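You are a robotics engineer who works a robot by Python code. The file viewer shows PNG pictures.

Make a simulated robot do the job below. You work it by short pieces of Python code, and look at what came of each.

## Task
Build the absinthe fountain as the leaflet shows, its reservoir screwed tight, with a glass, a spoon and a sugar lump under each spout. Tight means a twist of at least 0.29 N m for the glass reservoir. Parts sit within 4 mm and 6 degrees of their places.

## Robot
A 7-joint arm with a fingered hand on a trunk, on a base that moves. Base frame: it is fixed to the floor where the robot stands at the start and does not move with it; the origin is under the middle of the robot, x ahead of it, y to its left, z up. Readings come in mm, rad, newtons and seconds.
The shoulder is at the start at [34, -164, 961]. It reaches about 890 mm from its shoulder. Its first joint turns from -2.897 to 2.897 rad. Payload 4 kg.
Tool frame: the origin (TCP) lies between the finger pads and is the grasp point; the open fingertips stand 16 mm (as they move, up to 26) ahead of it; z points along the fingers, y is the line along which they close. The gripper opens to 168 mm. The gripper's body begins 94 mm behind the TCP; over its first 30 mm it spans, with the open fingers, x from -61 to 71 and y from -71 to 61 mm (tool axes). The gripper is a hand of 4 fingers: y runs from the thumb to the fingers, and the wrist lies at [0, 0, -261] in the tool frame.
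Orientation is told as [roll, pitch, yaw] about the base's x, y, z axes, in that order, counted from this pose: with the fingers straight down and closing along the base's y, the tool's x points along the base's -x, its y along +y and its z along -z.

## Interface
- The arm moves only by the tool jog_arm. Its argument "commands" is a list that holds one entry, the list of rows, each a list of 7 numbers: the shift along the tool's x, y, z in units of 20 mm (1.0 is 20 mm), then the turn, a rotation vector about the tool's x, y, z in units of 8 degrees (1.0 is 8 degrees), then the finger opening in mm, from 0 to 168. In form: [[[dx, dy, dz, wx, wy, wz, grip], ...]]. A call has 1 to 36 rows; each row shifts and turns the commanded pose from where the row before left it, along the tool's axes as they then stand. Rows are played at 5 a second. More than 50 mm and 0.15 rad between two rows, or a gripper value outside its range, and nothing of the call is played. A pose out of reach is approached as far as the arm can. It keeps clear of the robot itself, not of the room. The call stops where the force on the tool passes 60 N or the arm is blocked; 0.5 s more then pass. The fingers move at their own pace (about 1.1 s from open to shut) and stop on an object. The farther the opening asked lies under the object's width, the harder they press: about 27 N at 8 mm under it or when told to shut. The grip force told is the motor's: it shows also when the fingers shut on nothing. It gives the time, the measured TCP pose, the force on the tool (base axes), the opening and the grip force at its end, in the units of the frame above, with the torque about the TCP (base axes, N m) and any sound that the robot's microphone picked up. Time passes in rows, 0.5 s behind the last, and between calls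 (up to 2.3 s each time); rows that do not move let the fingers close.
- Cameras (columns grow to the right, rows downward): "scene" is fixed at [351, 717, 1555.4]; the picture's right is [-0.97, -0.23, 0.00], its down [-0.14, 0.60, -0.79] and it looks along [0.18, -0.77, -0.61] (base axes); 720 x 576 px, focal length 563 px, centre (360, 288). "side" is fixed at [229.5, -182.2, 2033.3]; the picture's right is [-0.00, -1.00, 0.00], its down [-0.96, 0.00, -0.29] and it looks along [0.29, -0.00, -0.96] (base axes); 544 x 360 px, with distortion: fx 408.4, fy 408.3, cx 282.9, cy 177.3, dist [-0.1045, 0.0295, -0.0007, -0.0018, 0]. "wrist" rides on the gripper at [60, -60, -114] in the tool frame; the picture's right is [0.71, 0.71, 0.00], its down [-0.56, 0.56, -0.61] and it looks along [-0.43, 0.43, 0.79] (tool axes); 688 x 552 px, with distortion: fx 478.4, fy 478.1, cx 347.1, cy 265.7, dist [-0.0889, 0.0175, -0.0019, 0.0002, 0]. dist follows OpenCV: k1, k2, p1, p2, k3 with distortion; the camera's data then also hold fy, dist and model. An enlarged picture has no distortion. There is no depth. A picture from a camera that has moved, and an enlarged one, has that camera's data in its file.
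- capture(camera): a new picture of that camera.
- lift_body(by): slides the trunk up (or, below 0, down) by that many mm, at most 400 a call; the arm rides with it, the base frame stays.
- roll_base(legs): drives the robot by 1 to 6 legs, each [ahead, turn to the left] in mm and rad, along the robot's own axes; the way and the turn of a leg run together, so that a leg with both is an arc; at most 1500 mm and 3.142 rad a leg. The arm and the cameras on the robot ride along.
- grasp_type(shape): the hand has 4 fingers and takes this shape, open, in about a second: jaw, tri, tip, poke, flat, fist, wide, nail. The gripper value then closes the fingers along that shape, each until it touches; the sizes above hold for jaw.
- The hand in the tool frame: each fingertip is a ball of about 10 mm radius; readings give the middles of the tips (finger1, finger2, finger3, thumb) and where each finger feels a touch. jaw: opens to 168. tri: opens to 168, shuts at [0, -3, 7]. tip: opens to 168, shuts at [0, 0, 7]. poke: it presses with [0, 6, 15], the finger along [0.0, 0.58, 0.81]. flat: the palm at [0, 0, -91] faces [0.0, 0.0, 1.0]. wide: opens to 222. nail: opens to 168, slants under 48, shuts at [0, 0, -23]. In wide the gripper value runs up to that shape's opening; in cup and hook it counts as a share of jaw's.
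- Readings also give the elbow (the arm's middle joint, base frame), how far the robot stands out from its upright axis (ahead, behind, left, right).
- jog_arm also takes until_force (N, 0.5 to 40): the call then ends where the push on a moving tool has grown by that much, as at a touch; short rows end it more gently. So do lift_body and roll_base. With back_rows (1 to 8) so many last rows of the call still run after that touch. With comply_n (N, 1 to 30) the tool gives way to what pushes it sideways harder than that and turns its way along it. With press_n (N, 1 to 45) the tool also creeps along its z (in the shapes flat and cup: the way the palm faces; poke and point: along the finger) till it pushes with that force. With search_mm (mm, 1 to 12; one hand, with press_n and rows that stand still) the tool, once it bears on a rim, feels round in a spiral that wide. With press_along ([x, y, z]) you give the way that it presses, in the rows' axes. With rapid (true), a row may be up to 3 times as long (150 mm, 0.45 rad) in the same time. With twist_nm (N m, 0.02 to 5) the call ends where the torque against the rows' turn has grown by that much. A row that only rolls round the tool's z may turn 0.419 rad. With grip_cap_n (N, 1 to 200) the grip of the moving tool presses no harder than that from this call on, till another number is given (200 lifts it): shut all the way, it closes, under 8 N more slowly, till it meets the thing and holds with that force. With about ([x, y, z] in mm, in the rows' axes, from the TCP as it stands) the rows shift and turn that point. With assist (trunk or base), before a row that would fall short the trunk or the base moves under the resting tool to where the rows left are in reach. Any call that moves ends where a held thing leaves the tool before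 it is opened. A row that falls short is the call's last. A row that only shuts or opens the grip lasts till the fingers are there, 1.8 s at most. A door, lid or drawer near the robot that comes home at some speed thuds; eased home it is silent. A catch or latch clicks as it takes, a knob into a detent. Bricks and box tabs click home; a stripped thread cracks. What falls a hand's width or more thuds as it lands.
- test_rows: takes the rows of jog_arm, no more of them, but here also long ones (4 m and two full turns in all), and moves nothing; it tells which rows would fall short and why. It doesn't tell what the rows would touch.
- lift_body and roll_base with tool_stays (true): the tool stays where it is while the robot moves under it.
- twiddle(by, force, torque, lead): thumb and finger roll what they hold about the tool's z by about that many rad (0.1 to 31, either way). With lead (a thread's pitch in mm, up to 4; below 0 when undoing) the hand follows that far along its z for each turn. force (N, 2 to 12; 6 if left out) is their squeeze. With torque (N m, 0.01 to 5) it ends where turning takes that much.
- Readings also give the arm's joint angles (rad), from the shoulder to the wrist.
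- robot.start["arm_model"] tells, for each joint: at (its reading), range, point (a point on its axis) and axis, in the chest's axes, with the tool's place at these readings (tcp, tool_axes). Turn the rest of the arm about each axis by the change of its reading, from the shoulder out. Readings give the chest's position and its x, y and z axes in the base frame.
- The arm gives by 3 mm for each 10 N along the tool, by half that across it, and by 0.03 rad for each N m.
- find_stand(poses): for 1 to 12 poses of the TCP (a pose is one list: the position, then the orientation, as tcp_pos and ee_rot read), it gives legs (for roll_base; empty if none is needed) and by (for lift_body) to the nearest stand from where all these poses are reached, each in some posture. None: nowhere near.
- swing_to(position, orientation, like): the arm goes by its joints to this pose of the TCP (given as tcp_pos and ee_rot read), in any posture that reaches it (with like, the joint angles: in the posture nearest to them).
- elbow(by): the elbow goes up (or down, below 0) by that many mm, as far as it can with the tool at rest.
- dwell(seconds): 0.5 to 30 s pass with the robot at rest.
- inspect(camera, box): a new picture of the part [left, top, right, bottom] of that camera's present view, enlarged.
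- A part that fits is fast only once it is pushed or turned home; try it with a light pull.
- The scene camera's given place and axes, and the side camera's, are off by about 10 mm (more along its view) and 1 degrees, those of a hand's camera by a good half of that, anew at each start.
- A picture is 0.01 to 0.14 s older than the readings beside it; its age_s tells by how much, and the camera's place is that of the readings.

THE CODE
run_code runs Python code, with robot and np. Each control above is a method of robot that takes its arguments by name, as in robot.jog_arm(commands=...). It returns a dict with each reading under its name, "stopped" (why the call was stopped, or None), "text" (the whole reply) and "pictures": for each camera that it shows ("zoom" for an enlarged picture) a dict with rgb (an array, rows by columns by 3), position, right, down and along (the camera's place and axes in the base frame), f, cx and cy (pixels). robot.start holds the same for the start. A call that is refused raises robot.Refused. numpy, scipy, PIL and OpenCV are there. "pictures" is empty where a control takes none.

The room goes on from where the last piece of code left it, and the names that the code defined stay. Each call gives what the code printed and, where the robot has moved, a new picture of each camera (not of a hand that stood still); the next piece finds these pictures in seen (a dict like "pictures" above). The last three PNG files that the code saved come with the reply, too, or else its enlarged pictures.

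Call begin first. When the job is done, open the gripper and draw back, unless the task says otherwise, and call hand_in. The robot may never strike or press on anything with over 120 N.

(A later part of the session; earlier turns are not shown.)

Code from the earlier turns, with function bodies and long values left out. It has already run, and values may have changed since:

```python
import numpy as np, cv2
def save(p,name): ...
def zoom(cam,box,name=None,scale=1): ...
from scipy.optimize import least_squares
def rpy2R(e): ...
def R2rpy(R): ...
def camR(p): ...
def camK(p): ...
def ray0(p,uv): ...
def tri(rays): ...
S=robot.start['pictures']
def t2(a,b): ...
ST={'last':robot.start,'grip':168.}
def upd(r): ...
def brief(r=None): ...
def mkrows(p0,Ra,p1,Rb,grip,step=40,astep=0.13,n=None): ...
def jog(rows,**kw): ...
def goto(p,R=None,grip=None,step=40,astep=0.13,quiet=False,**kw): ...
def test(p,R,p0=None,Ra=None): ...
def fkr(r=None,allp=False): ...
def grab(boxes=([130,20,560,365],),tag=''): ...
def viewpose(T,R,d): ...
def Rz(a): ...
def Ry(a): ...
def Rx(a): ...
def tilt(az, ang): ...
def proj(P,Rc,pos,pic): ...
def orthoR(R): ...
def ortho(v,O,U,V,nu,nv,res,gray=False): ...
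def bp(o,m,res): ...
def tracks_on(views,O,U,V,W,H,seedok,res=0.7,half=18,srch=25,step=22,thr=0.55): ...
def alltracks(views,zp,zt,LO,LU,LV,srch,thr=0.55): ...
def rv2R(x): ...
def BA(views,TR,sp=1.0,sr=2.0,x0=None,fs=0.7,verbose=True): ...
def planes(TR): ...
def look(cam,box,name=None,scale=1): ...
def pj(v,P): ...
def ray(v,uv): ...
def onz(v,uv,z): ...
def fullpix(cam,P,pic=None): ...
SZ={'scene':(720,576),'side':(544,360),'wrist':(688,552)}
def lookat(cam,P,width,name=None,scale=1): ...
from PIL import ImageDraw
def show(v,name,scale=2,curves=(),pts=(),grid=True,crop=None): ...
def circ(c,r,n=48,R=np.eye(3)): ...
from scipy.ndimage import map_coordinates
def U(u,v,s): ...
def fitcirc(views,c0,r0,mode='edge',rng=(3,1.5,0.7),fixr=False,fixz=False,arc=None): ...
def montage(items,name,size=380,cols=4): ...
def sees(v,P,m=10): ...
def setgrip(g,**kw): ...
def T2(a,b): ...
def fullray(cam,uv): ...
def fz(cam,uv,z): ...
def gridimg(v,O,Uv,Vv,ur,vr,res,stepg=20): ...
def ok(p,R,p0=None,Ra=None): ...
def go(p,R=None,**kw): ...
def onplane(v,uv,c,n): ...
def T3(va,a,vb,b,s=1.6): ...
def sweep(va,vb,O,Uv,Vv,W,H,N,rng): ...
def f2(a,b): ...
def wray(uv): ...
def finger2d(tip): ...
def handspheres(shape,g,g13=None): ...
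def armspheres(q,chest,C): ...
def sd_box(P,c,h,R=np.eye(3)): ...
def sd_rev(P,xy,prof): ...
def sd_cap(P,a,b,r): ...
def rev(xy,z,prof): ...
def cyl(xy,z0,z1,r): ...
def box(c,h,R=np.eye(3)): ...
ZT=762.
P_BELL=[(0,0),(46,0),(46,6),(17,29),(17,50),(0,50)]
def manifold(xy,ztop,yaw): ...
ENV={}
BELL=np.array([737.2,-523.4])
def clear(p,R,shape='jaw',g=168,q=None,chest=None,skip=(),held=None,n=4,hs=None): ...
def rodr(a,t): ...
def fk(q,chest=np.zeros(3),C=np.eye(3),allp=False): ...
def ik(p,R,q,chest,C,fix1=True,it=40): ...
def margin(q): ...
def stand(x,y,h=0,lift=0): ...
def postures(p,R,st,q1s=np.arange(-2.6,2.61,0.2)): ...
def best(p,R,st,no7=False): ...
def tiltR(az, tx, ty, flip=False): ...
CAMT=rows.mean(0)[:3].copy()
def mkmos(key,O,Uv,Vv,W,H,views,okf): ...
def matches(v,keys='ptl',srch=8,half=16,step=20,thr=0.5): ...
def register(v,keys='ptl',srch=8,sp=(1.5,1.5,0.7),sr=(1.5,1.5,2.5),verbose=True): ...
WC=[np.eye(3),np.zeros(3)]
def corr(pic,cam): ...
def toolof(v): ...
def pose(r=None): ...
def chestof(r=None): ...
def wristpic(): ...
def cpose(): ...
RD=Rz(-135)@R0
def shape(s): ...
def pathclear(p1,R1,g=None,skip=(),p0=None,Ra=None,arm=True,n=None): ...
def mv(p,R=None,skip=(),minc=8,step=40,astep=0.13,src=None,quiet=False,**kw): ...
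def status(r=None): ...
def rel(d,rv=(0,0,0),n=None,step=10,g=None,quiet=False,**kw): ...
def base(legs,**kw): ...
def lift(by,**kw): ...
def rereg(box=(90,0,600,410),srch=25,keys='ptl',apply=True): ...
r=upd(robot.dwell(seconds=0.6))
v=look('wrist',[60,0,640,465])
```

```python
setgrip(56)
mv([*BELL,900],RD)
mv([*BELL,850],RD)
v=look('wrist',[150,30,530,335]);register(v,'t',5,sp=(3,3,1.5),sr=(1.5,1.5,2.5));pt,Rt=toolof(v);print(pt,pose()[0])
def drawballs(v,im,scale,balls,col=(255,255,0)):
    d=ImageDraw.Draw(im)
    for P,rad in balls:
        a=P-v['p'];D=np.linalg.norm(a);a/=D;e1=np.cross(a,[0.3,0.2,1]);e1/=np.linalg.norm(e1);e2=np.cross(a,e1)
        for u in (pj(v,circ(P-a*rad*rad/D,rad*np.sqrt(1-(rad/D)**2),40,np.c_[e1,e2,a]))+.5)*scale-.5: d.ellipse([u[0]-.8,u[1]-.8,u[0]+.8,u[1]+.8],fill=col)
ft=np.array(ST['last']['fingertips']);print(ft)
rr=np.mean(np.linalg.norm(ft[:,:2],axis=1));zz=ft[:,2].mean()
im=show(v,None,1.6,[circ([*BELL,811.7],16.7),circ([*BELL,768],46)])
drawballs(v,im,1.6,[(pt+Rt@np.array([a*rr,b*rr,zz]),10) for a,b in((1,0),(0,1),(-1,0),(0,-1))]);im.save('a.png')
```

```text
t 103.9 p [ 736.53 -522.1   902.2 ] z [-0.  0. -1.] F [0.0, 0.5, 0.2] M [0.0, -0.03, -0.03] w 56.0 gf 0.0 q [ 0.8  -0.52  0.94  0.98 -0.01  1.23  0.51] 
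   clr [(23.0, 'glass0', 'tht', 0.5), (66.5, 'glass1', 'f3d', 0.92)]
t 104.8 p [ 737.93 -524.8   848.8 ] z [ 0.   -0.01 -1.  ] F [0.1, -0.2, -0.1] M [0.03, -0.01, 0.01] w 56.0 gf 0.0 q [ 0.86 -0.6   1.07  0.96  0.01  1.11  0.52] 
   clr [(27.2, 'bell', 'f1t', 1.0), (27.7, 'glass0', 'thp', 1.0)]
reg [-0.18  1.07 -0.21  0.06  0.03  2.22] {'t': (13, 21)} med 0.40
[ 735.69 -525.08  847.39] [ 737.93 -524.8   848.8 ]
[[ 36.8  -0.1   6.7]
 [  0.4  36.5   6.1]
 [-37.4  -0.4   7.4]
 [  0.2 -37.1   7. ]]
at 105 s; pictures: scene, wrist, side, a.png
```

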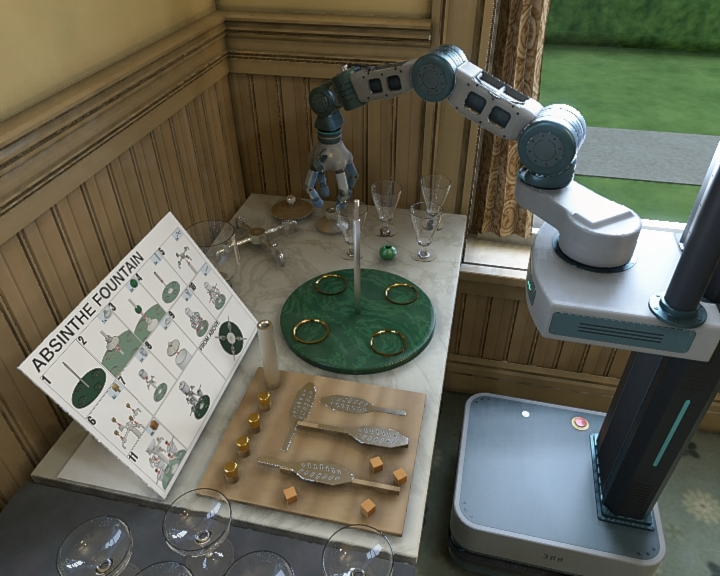

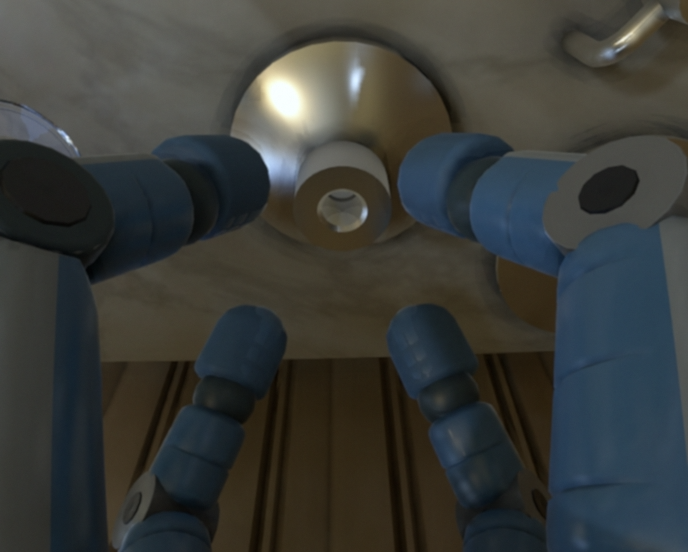

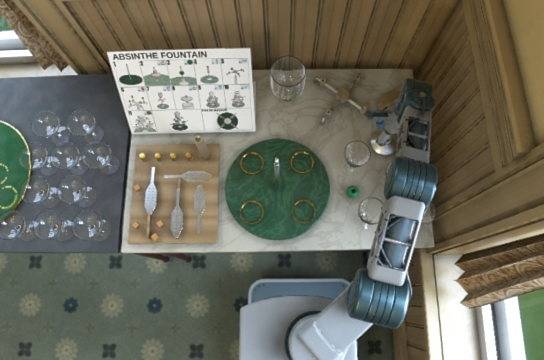

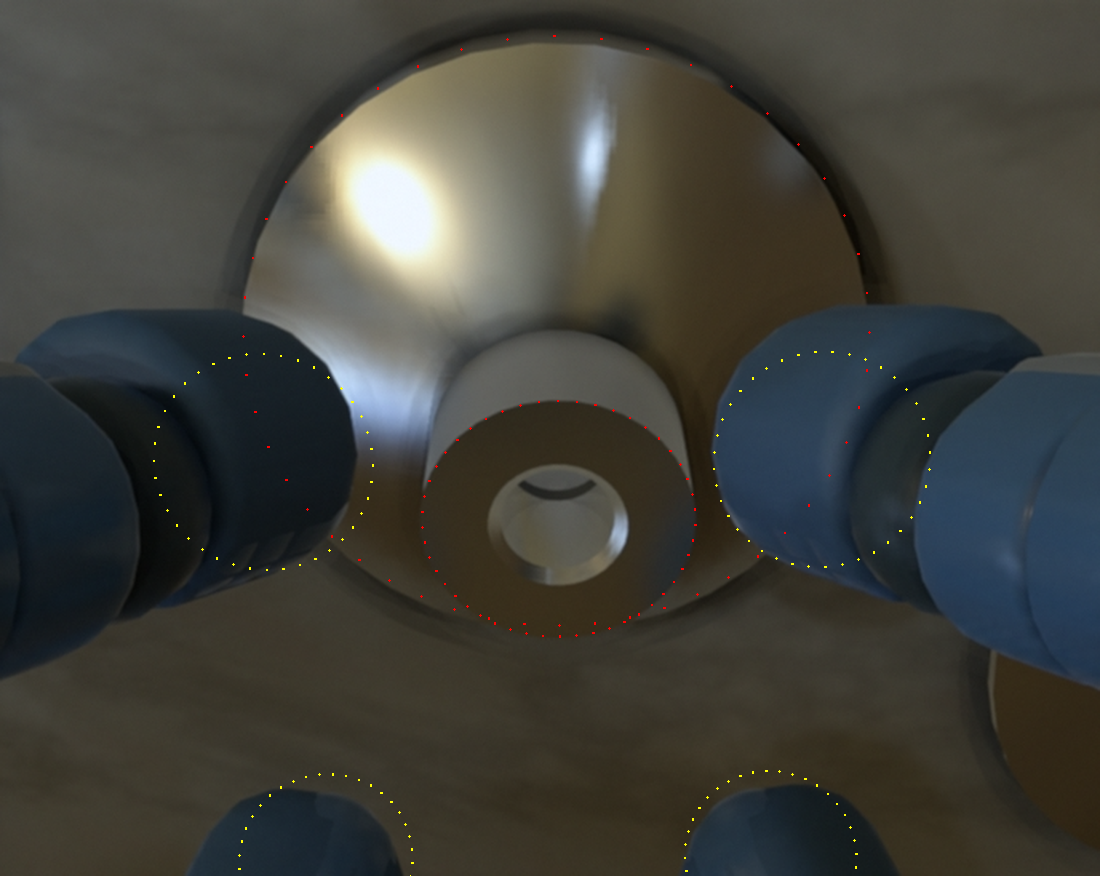

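```python
CAMT=CAMT+np.array([0.5,0.5,0.5])
pt,Rt=toolof(v)
mv([*BELL,809.5],RD,src=(pt,Rt),skip=('bell',),step=15)
r0=upd(robot.dwell(seconds=0.6));print(r0['mean force'])
setgrip(0,grip_cap_n=15);status();print(ST['last']['fingertips'])
rel([0,0,25],step=8);r=upd(robot.dwell(seconds=0.8));status();print(r['fingertips'])
v=look('wrist',[200,110,480,335]);pt,Rt=toolof(v)
f=fitcirc([v],pt+Rt@[0,0,-2.5],16.7,rng=(3,1.5,.7),fixr=True);print(Rt.T@(f[0]-pt),f)
show(v,'a.png',1.3,[circ(*f[:2])])
```

```text
t 106.5 p [ 740.93 -523.91  812.  ] z [ 0. -0. -1.] F [-0.2, -0.3, -0.1] M [0.0, 0.02, 0.01] w 56.0 gf 0.1 q [ 0.84 -0.58  1.14  0.95  0.01  1.04  0.53] 
   clr [(27.9, 'glass0', 'thp', 0.25), (30.5, 'table', 'f1t', 1.0)]
[0.0, 0.12, 0.18]
t 109.0 p [ 739.53 -524.6   811.1 ] z [ 0.   -0.01 -1.  ] F [-0.32, 0.29, 0.22] M [0.0, 0.02, 0.0] w 30.3 gf 9.9 q [ 0.84 -0.58  1.15  0.95  0.01  1.04  0.53] 
    touch : [[15.7, 0.2, 6.1], [0.5, 16.6, 4.9], [-16.8, 0.5, 5.8], [0.4, -16.8, 6.1]]
[[23.2, -0.8, 5.9], [0.4, 23.9, 4.9], [-23.5, -0.1, 6.2], [-0.2, -23.4, 5.5]]
t 110.3 p [ 738.73 -524.2   836.2 ] z [ 0. -0. -1.] F [0.4, -0.5, -2.1] M [0.02, 0.04, -0.01] w 30.1 gf 15.0 q [ 0.84 -0.58  1.09  0.97  0.01  1.08  0.52] 
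    touch : [[16.0, -0.1, 6.1], [0.0, 15.9, 5.2], [-17.1, 0.1, 6.0], [-0.4, -16.6, 6.3]]
t 111.1 p [ 739.03 -524.3   836.6 ] z [ 0. -0. -1.] F [0.13, 0.03, -2.57] M [-0.02, -0.02, 0.03] w 30.0 gf 15.2 q [ 0.84 -0.58  1.09  0.96  0.01  1.08  0.52] 
    touch : [[16.4, -0.1, 6.2], [-0.3, 16.7, 5.2], [-16.3, -0.3, 6.0], [0.3, -15.8, 5.4]]
[[21.6, 0.1, 5.5], [0.0, 22.6, 4.9], [-23.5, -0.1, 6.2], [-0.2, -23.4, 5.5]]
[ 0.24 -0.47 -2.58] (array([ 738.23, -522.39,  837.47]), 16.7, np.float64(0.06159415444614602))
at 111 s; pictures: scene, wrist, side, a.png
```

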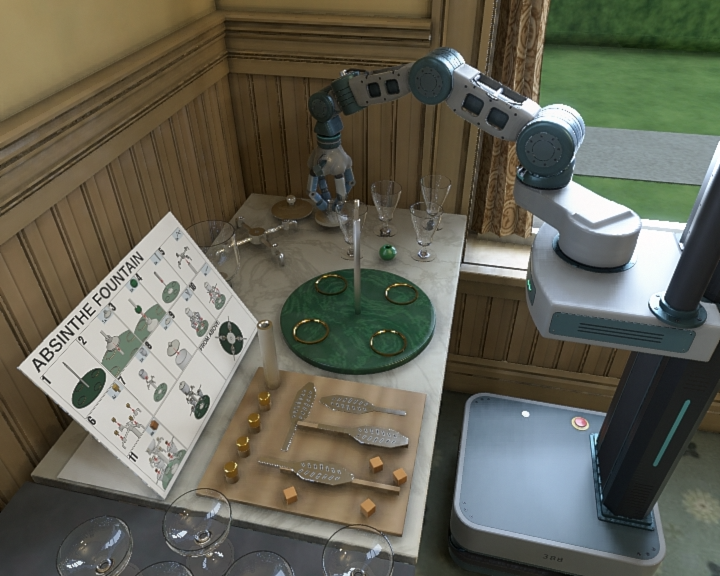

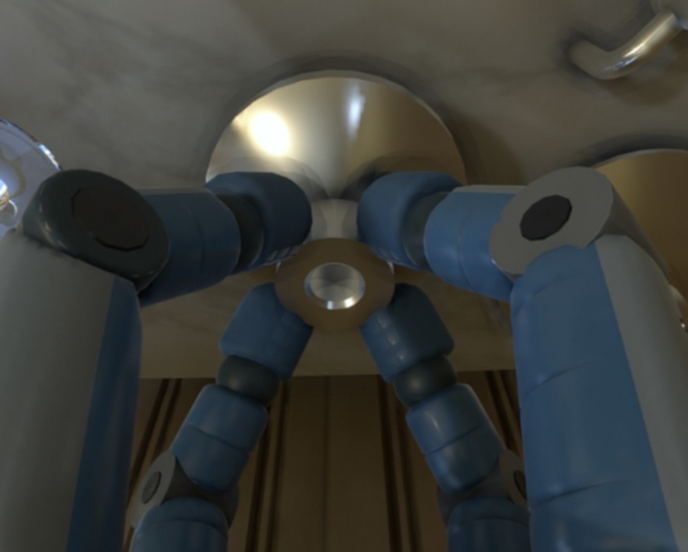

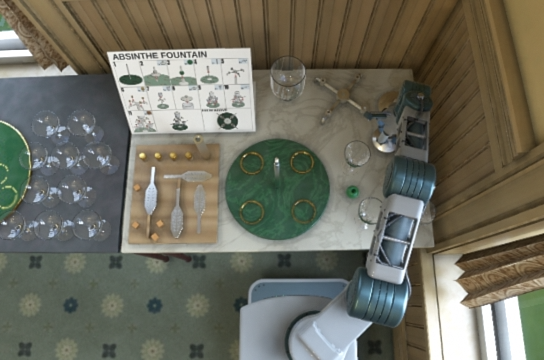

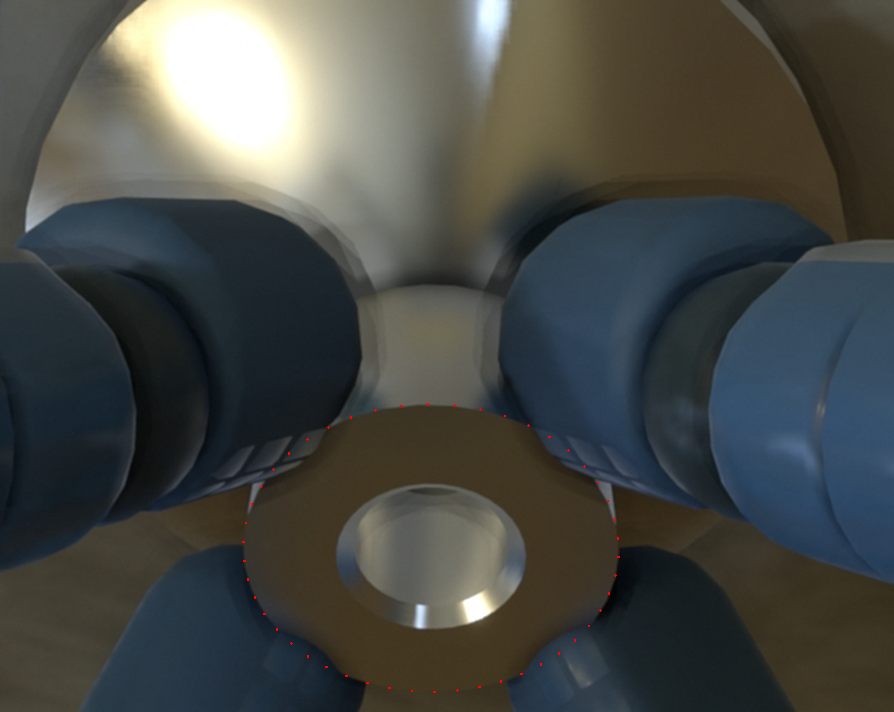

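```python
def heldrev(prof,base_t,Rt_obj,rad=4):
    out=[];V=np.array(prof,float)
    for a,b in zip(V[:-1],V[1:]):
        for s in np.linspace(0,1,int(np.linalg.norm(b-a)/12)+2)[:-1]:
            r,h=a+(b-a)*s;r=max(r-rad,0);h=np.clip(h,V[0,1]+rad,V[-1,1]-rad)
            for P in circ([0,0,h],r,max(1,int(r*0.6))): out.append([*(base_t+Rt_obj@P),rad])
    return np.array(out)
def hold(name,prof,base_world):
    p,R=pose();ST['held']=heldrev(prof,R.T@(np.array(base_world)-p),R.T);ENV.pop(name,None)
hold('bell',P_BELL,pose()[0]+[0,0,-47.4])
mv([*BELL,980],RD,step=25,minc=5)
PUT=np.array([433,-336.])
mv([*PUT,980],RD,step=30)
mv([*PUT,825],RD,step=25,minc=5)
print(cpose()[0])
```

```text
t 112.8 p [ 739.43 -523.6   978.9 ] z [ 0.    0.01 -1.  ] F [-0.4, 0.5, -2.6] M [0.02, 0.0, -0.01] w 30.0 gf 15.1 q [ 0.78 -0.49  0.88  0.84 -0.03  1.42  0.53] 
    touch : [[15.9, -0.4, 6.1], [0.8, 16.9, 5.7], [-16.9, 0.1, 6.4], [0.7, -15.8, 5.1]]
   clr [(36.7, 'glass0', 'thp', 0.08), (39.1, 'table', 'held', 0.08)]
t 115.8 p [ 432.55 -338.51  981.8 ] z [ 0. -0. -1.] F [-0.1, -0.2, -3.0] M [-0.04, 0.04, 0.03] w 29.5 gf 15.0 q [ 1.2  -1.52 -0.13  2.29  0.    0.98  1.11] 
    touch : [[16.0, 0.1, 6.3], [-0.9, 16.6, 6.3], [-17.0, 0.5, 6.3], [-0.1, -16.2, 5.8]]
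   clr [(39.5, 'glass1', 'held', 0.3), (40.0, 'glass0', 'held', 0.33)]
t 117.7 p [ 432.85 -334.51  824.7 ] z [-0.01  0.   -1.  ] F [-0.5, 0.0, -2.8] M [0.0, 0.02, 0.0] w 29.8 gf 14.8 q [ 1.14 -1.47  0.29  2.46 -0.    0.39  1.13] 
    touch : [[15.9, 0.3, 5.9], [0.5, 17.2, 6.1], [-17.8, 0.3, 6.2], [-0.2, -16.3, 5.9]]
   clr [(8.7, 'plate', 'held', 1.0), (10.3, 'glass2', 'f2p', 0.86)]
[ 429.84 -333.81  824.35]
at 118 s; pictures: scene, wrist, side
```

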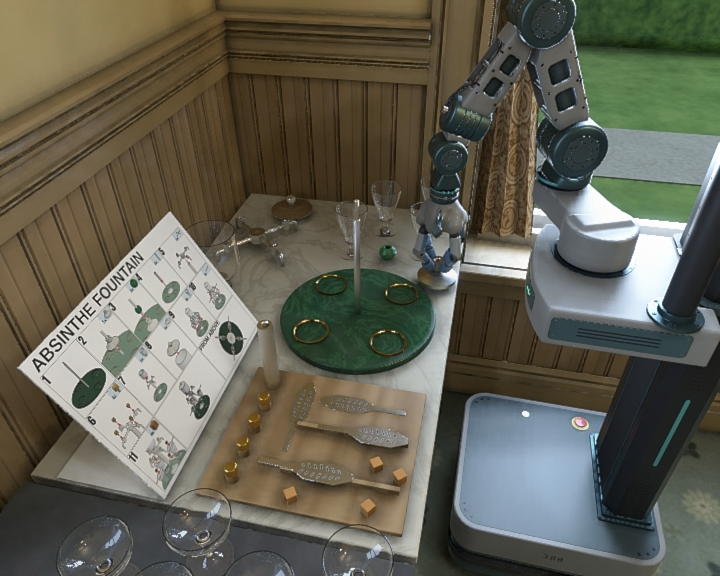

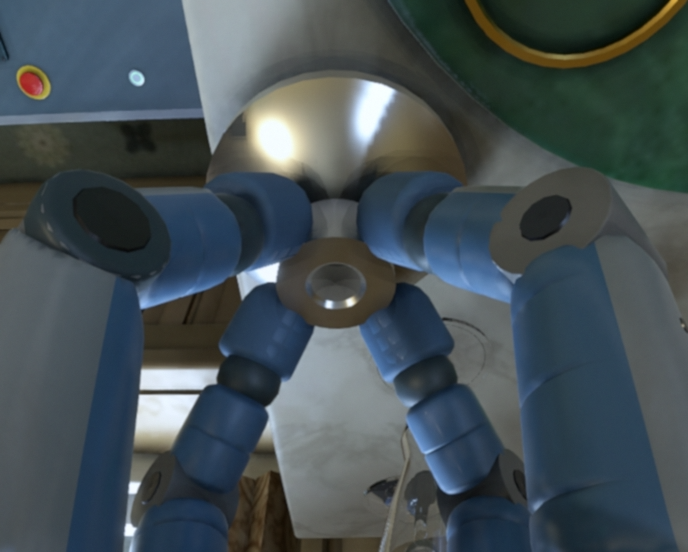

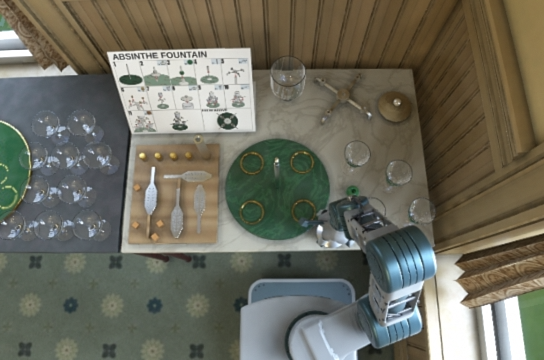

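```python
RD2=Rz(22)@RD
mv([*PUT,822],RD2,minc=5)
r=rel([0,0,-18],step=2,until_force=3)
print(clear(*pose(),'jaw',50))
setgrip(48);ST['held']=None
p=pose()[0];ENV['bell']=rev(p[:2],ZT,P_BELL)
mv([p[0],p[1],960],RD2,skip=('bell',),step=25,minc=5)
```

```text
t 119.7 p [ 432.55 -335.61  822.1 ] z [-0.  0. -1.] F [-0.1, 0.7, -2.1] M [0.0, 0.01, -0.04] w 29.8 gf 14.6 q [ 1.2  -1.52  0.3   2.43 -0.    0.41  0.74] 
    touch : [[16.1, -0.1, 6.1], [0.5, 17.2, 5.9], [-16.7, 0.2, 6.4], [0.3, -15.9, 6.4]]
   clr [(7.5, 'plate', 'held', 0.2), (12.4, 'table', 'held', 1.0)]
t 121.7 p [ 433.45 -334.91  809.2 ] z [-0.  0. -1.] F [-0.5, 0.2, -2.3] M [-0.03, 0.04, 0.03] w 29.8 gf 14.9 q [ 1.17 -1.49  0.29  2.44 -0.    0.4   0.73] STOP: stopped in row 8: the force on the tool changed by as much as was asked; the commanded pose now lies on the row's line, as far along as the tool got
    touch : [[16.4, 0.9, 6.0], [-0.2, 16.9, 6.0], [-17.8, -0.1, 6.2], [0.6, -16.0, 6.2]]
    stopped in row 8 : the force on the tool changed by as much as was asked; the commanded pose now lies on the row's line, as far along as the tool got
[(21.5, 'plate', 'f1t'), (24.0, 'glass2', 'palm'), (30.2, 'table', 'f2t'), (76.9, 'bead', 'f2d')]
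t 124.6 p [ 432.65 -335.31  961.9 ] z [ 0.  0. -1.] F [0.6, 0.0, -0.7] M [-0.04, 0.0, -0.01] w 49.2 gf 0.2 q [ 1.19 -1.51 -0.15  2.3  -0.    0.98  0.73] 
   clr [(29.3, 'glass2', 'f2p', 0.23), (31.1, 'plate', 'f1t', 0.08)]
at 125 s; pictures: scene, wrist, side
```

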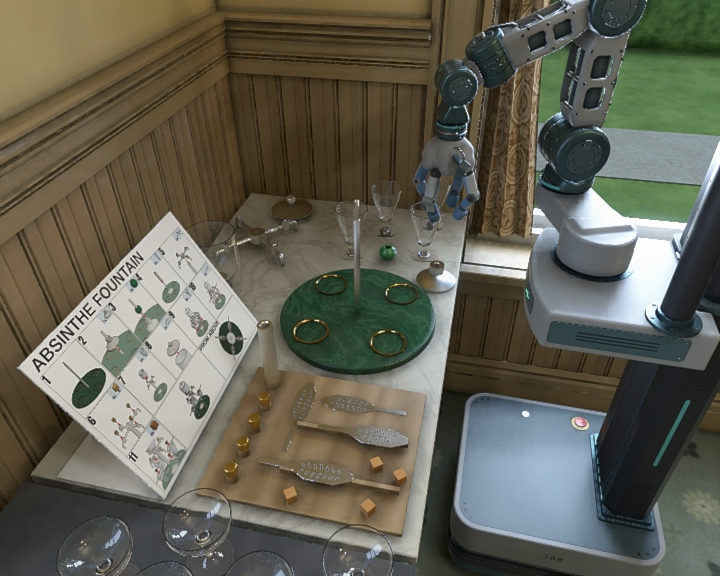

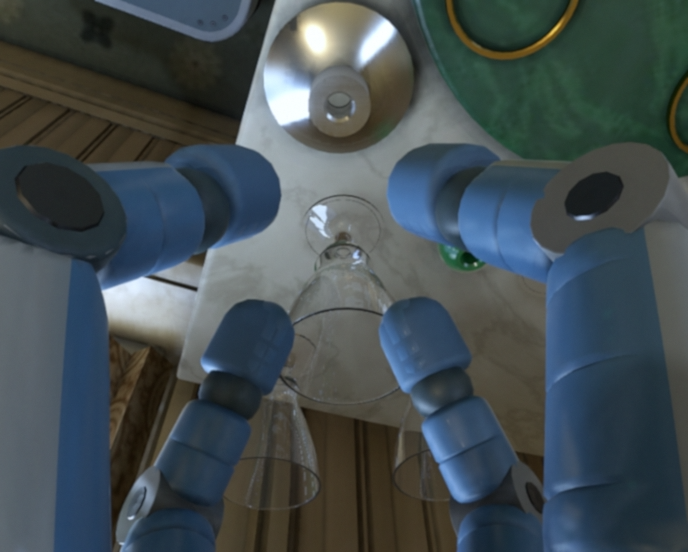

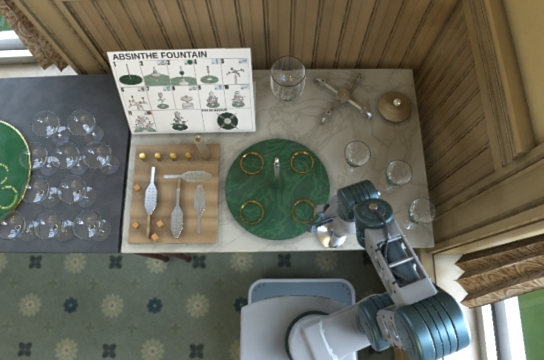

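```python
for az in (-10,0,10,20,30):
    R=tiltR(az,31.5,-13.5);p=np.array([*PUT,ZT+42])-R[:,2]*7
    print(az,clear(p,R,'tip',56,skip=('bell',)),clear(p,R,'tip',28,n=1), best(p,R,stand(-100,-268,0,63)))
mv([*PUT,1050],RD2)
base([[-165,0]])
shape('tip');setgrip(60)
RB=tiltR(15,31.5,-13.5)
mv([400,-336,960],RB)
v=rereg(box=(100,0,580,385),srch=12)
f=fitcirc([v],[*PUT,811.7],16.7,rng=(5,3,1.5,.7),fixz=True);print(f)
vc=lookat('scene',[*PUT,790],120);print(fitcirc([v,vc],f[0],16.7,rng=(3,1.5,.7)))
show(v,'a.png',1.3,[circ(*f[:2])])
```

```text
-10 [(19.0, 'plate', 'tht'), (23.2, 'table', 'tht'), (48.5, 'glass2', 'f2d'), (91.4, 'glass0', 'f1t')] [(-5.3, 'bell', 'tht')] (array([-1.4 ,  1.84,  0.74,  1.98,  0.05, -0.17,  1.23]), np.float64(0.51))
0 [(22.5, 'plate', 'tht'), (23.2, 'table', 'tht'), (39.6, 'glass2', 'f2p'), (102.2, 'glass0', 'f1t')] [(-5.2, 'bell', 'tht')] (array([-1.2 ,  1.79,  0.68,  2.12, -0.13, -0.25,  0.92]), np.float64(0.44))
10 [(23.2, 'table', 'tht'), (26.9, 'plate', 'tht'), (29.4, 'glass2', 'f2p'), (100.4, 'bead', 'f2t')] [(-5.1, 'bell', 'tht')] (array([-1.2 ,  1.89,  0.71,  2.08, -0.28, -0.18,  0.66]), np.float64(0.46))
20 [(19.9, 'glass2', 'f2p'), (23.2, 'table', 'tht'), (32.0, 'plate', 'tht'), (95.2, 'bead', 'f2t')] [(-5.0, 'bell', 'tht')] (array([ 1.6 , -1.94,  0.73,  2.02,  0.2 , -0.17,  1.47]), np.float64(0.42))
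30 [(11.9, 'glass2', 'f2p'), (23.2, 'table', 'tht'), (37.7, 'plate', 'tht'), (90.8, 'bead', 'f2t')] [(-4.9, 'bell', 'tht')] (array([ 1.6 , -1.83,  0.71,  2.05,  0.04, -0.21,  1.21]), np.float64(0.52))
t 125.5 p [ 432.35 -336.41 1051.6 ] z [ 0.  0. -1.] F [0.0, -0.1, 0.7] M [0.02, 0.01, 0.01] w 49.2 gf 0.1 q [ 1.14 -1.46 -0.27  2.12 -0.01  1.29  0.73] 
   clr [(80.6, 'glass2', 'f3t', 0.12), (142.9, 'rod', 'f1p', 0.12)]
base [-101.1, -270.4, 0.002] None [444.0, 259.0, 267.0, 267.0]
t 132.5 p [ 399.15 -334.68  960.  ] z [ 0.56 -0.06 -0.83] F [0.6, 1.6, 0.3] M [-0.03, 0.01, -0.01] w 58.8 gf 0.1 q [ 0.93 -1.42 -0.16  2.58  0.33  0.2   1.58] 
   clr [(78.1, 'glass2', 'f2t', 1.0), (127.8, 'bell', 'tht', 1.0)]
reg [-0.13 -2.26 -0.11 -1.03  0.34  3.04] {'t': (62, 87)} med 0.30
WC yaw mrad 2.4 shift at rod [ 1.03 -0.34  0.  ]
(array([ 431.07, -337.16,  811.7 ]), np.float64(16.997820855304006), np.float64(0.08742006637429692))
(array([ 430.99, -337.14,  811.6 ]), np.float64(16.89530632270221), np.float64(0.12162809573037808))
at 132 s; pictures: scene, wrist, side, a.png
```

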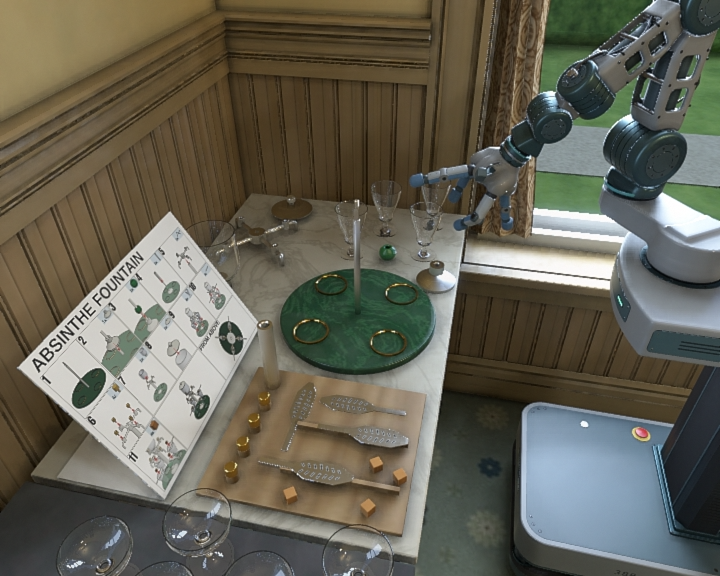

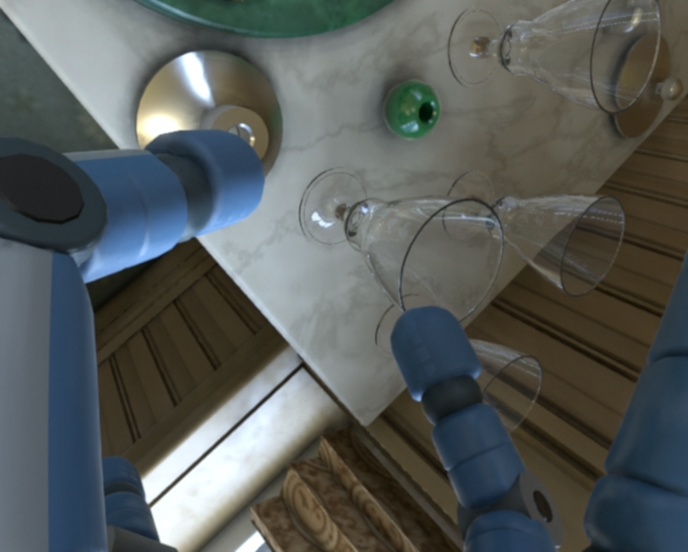

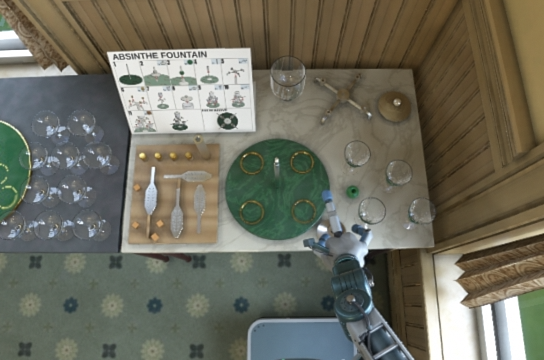

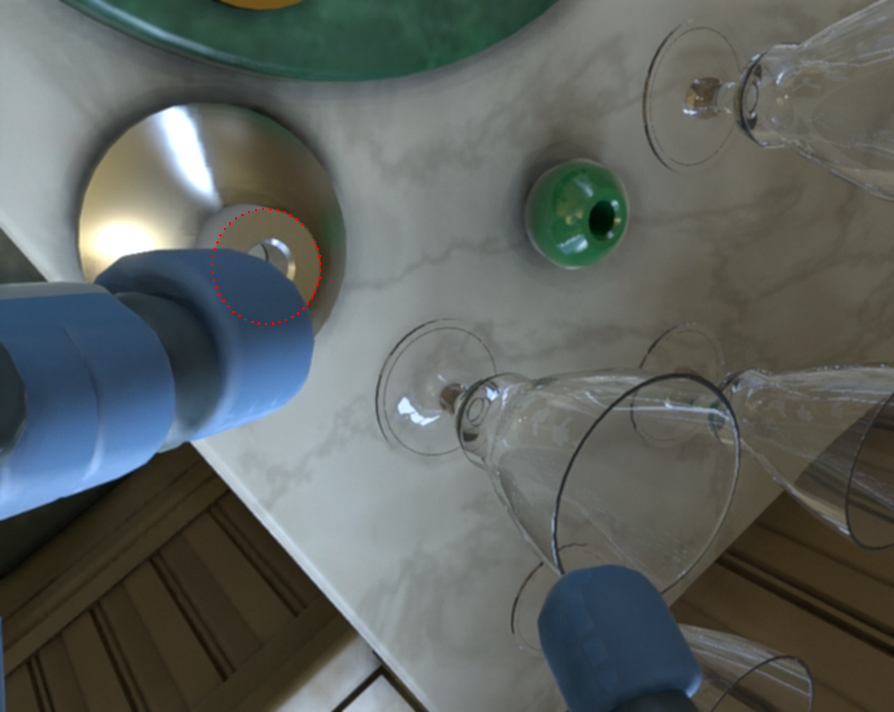

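```python
BELL2=np.array([431.0,-337.1]);ENV['bell']=rev(BELL2,ZT,P_BELL)
RB=tiltR(8,31.5,-13.5);G=np.array([*BELL2,ZT+41.5]);pg=G-RB[:,2]*6
setgrip(54)
try: mv(pg-RB[:,2]*30,RB,step=25)
except RuntimeError as e: print(e)
```

```text
t 135.2 p [ 412.63 -333.84  831.8 ] z [ 0.55 -0.13 -0.83] F [-0.2, -0.4, 0.0] M [0.0, -0.04, 0.0] w 53.6 gf 0.1 q [ 0.88 -1.45  0.35  2.56  0.43 -0.2   1.94] 
   clr [(17.2, 'bell', 'tht', 1.0), (41.1, 'glass2', 'f2t', 0.64)]
at 135 s; pictures: scene, wrist, side
```

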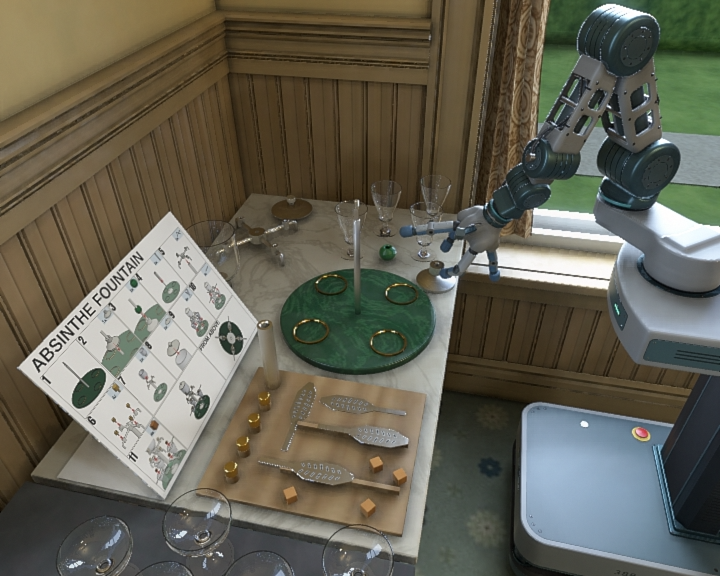

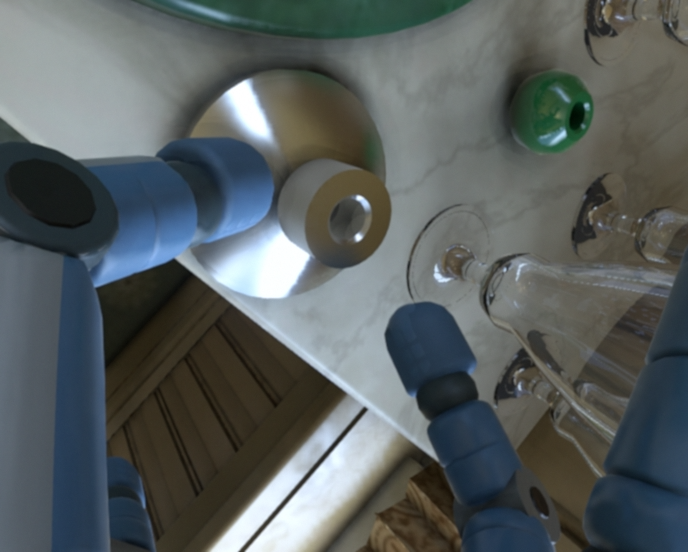

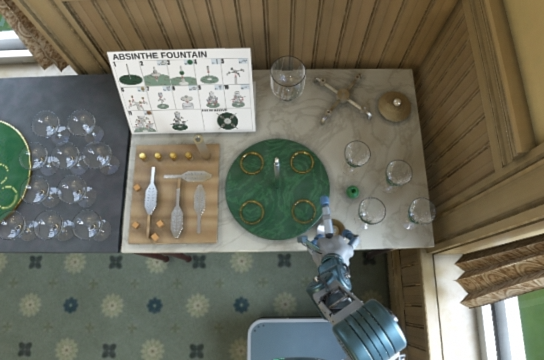

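```python
def relcirc(c0,r,width=70,rng=(4,2,1,.6),mode='edge',name=None,**kw):
    v=lookat('wrist',WC[0].T@(np.array(c0)-WC[1]),width);f=fitcirc([v],c0,r,mode,rng=rng,fixr=True,**kw);pt,Rt=toolof(v)
    if name: show(v,name,1.2,[circ(*f[:2])])
    return f[0],pt,Rt,f[2],v
def lookat(cam,P,width,name=None,scale=1):
    pic=wristpic() if cam=='wrist' else S[cam]
    uv,z=fullpix(cam,P,pic);u,v_=uv[0];W,H=SZ[cam];w=min(W,max(W/6.5,width*pic['f']/z[0]));h=w*H/W
    u=np.clip(u,w/2,W-w/2);v_=np.clip(v_,h/2,H-h/2)
    return look(cam,[u-w/2,v_-h/2,u+w/2,v_+h/2],name,scale)
def relcirc(c0,r,width=70,rng=(4,2,1,.6),mode='edge',name=None,**kw):
    v=lookat('wrist',c0,width);f=fitcirc([v],c0,r,mode,rng=rng,fixr=True,**kw);pt,Rt=toolof(v)
    if name: show(v,name,1.2,[circ(*f[:2])])
    return f[0],pt,Rt,f[2],v
c,pt,Rt,e,v=relcirc([*BELL2,811.7],16.8);print(c,pt,e)
d=(c-[0,0,8.2])-(pt+Rt[:,2]*6);print(d)
rel(d,step=8)
c,pt,Rt,e,v=relcirc([*BELL2,811.7],16.8,name='a.png');print(c,pt,e)
d=(c-[0,0,8.2])-(pt+Rt[:,2]*6);print(d,Rt.T@d)
```

```text
[ 431.11 -337.13  811.83] [ 411.02 -333.59  832.4 ] 0.02335992347629622
[ 16.82  -2.8  -23.8 ]
t 136.3 p [ 428.43 -336.3   808.5 ] z [ 0.55 -0.13 -0.83] F [0.6, 0.8, 0.3] M [-0.01, -0.03, 0.02] w 53.6 gf 0.1 q [ 0.84 -1.36  0.49  2.51  0.41 -0.29  1.93] 
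[ 431.6  -337.09  810.98] [ 427.89 -336.03  807.53] 0.01706941387409901
[ 0.43 -0.3   0.22] [0.39 0.4  0.09]
at 136 s; pictures: scene, wrist, side, a.png
```

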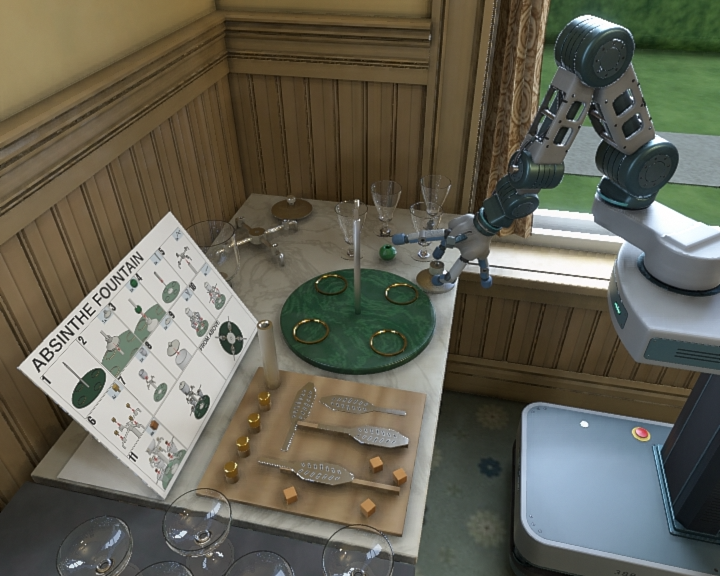

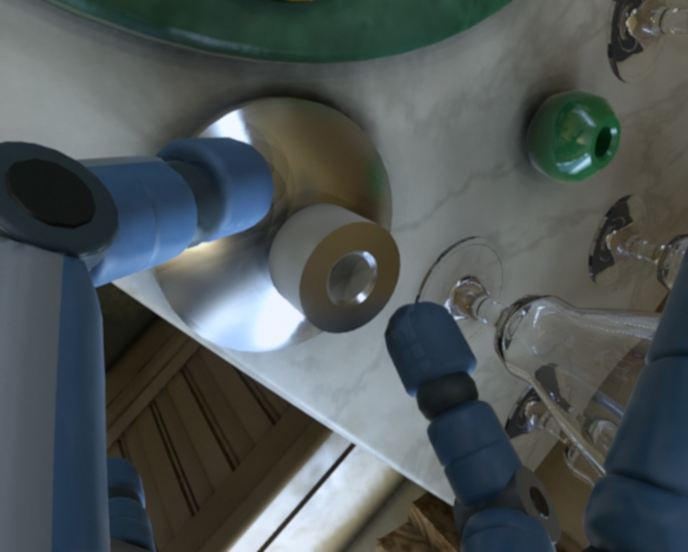

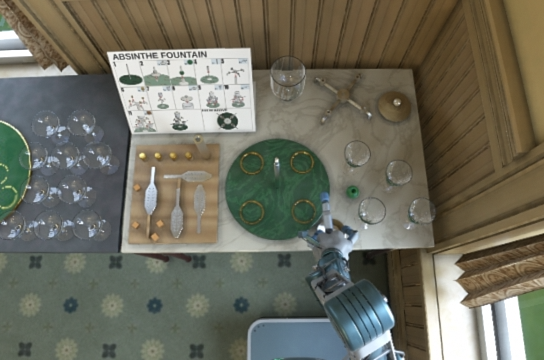

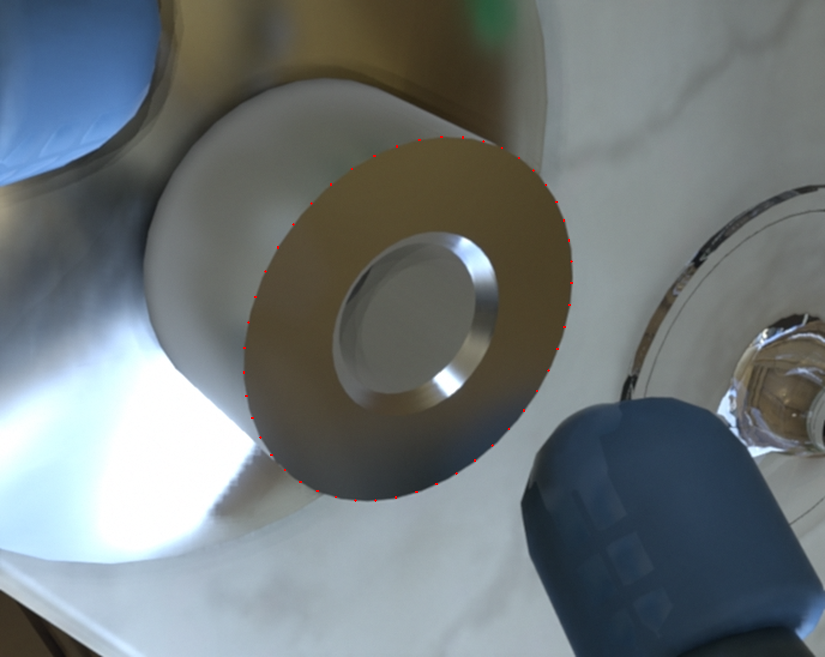

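```python
setgrip(0,grip_cap_n=18);r=upd(robot.dwell(seconds=0.6));status();print(r['fingertips'])
rel([0,0,12],step=4);r=upd(robot.dwell(seconds=1.0));status();print(r['fingertips'])
def edgepts(v,P,w,mode='edge',closed=True):
    g=cv2.GaussianBlur(np.log(np.asarray(v['pic']['rgb']).astype(np.float32)+10),(0,0),0.8)
    u=pj(v,P);t=(np.roll(u,-1,0)-np.roll(u,1,0)) if closed else np.gradient(u,axis=0);nrm=np.c_[t[:,1],-t[:,0]];nrm/=np.linalg.norm(nrm,axis=1)[:,None]
    k=v['pic']['f']/np.linalg.norm(P.mean(0)-v['p']);W=max(w*k,1.5);s=np.arange(-W-1,W+1.01,0.25)
    q=u[:,None,:]+s[None,:,None]*nrm[:,None,:]
    ok_=(q[...,0].min(1)>1)&(q[...,0].max(1)<g.shape[1]-2)&(q[...,1].min(1)>1)&(q[...,1].max(1)<g.shape[0]-2)
    I=np.stack([map_coordinates(g[...,ch],[q[...,1],q[...,0]],order=1) for ch in range(3)],-1)
    sc=np.linalg.norm(I[:,8:]-I[:,:-8],axis=2) if mode=='edge' else -(I[:,4:-4]).mean(2)
    j=sc.argmax(1);so=s[4:-4][j];ok_&=(j>0)&(j<sc.shape[1]-1)
    return ok_,u+so[:,None]*nrm,nrm,k
def fitbody(views,curves,p0,R0_,rng=(3,1.5,.7),rotfree=(1,1,0),sp=30,sr=0.3):
    # curves: list of (points in body frame, mode, closed)
    x=np.zeros(6);p0=np.array(p0,float);m=np.array(rotfree,float)
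    T=lambda x,P:p0+x[:3]+P@(rv2R(x[3:]*m/100)@R0_).T
    for w in rng:
        obs=[(v,c[0])+edgepts(v,T(x,c[0]),w,c[1],c[2]) for v in views for c in curves]
        f=lambda x:np.concatenate([(((pj(v,T(x,P))-uu)*nn).sum(1)/k)[o] for v,P,o,uu,nn,k in obs]+[x[:3]/sp*0.2,x[3:]/100/sr*0.2])
        o=least_squares(f,x,loss='cauchy',f_scale=max(0.12,w/5));x=o.x
    return p0+x[:3],rv2R(x[3:]*m/100)@R0_,np.median(abs(o.fun))
C_BELL=[(circ([0,0,50],16.8,80),'edge',True),(circ([0,0,50],8.45,50),'edge',True),(circ([0,0,6.5],45.3,120),'edge',True)]
v=look('wrist',[140,80,480,353]);pt,Rt=toolof(v)
pb,Rb,e=fitbody([v],C_BELL,pt+Rt[:,2]*6-[0,0,41.8],np.eye(3));print(pb,np.degrees(Rb[:2,2]),e,Rt.T@(pb-pt))
show(v,'a.png',1.4,[pb+c[0]@Rb.T for c in C_BELL])
```

```text
t 138.6 p [ 428.33 -336.1   808.9 ] z [ 0.55 -0.12 -0.83] F [0.79, 0.3, 0.03] M [0.15, -0.02, -0.02] w 30.5 gf 17.8 q [ 0.85 -1.36  0.49  2.51  0.41 -0.29  1.92] 
    touch : [None, [1.0, 17.7, 5.6], None, [-1.4, -17.4, 9.0]]
[[102.2, -0.7, 3.4], [0.6, 25.3, 7.0], [-100.4, 0.0, 3.6], [-0.1, -22.8, 4.9]]
t 139.8 p [ 428.93 -337.3   819.8 ] z [ 0.55 -0.13 -0.83] F [0.9, -0.2, -3.0] M [0.01, 0.02, -0.01] w 30.4 gf 17.5 q [ 0.95 -1.48  0.47  2.45  0.41 -0.21  1.9 ] 
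    touch : [None, [1.2, 17.5, 3.9], None, [-0.8, -16.1, 6.7]]
t 140.8 p [ 429.03 -337.2   820.1 ] z [ 0.55 -0.13 -0.83] F [-0.26, -0.2, -2.46] M [0.02, 0.0, 0.04] w 30.4 gf 18.1 q [ 0.95 -1.48  0.47  2.45  0.41 -0.21  1.9 ] 
    touch : [None, [1.2, 17.9, 5.5], None, [-0.8, -15.7, 6.4]]
[[97.6, -0.1, 4.5], [0.1, 24.1, 7.0], [-97.8, -0.3, 5.4], [-0.1, -22.8, 4.9]]
[ 429.44 -338.73  775.03] [0.04 2.37] 0.18169096547466923 [-20.55  -8.47  39.18]
at 141 s; pictures: scene, wrist, side, a.png
```

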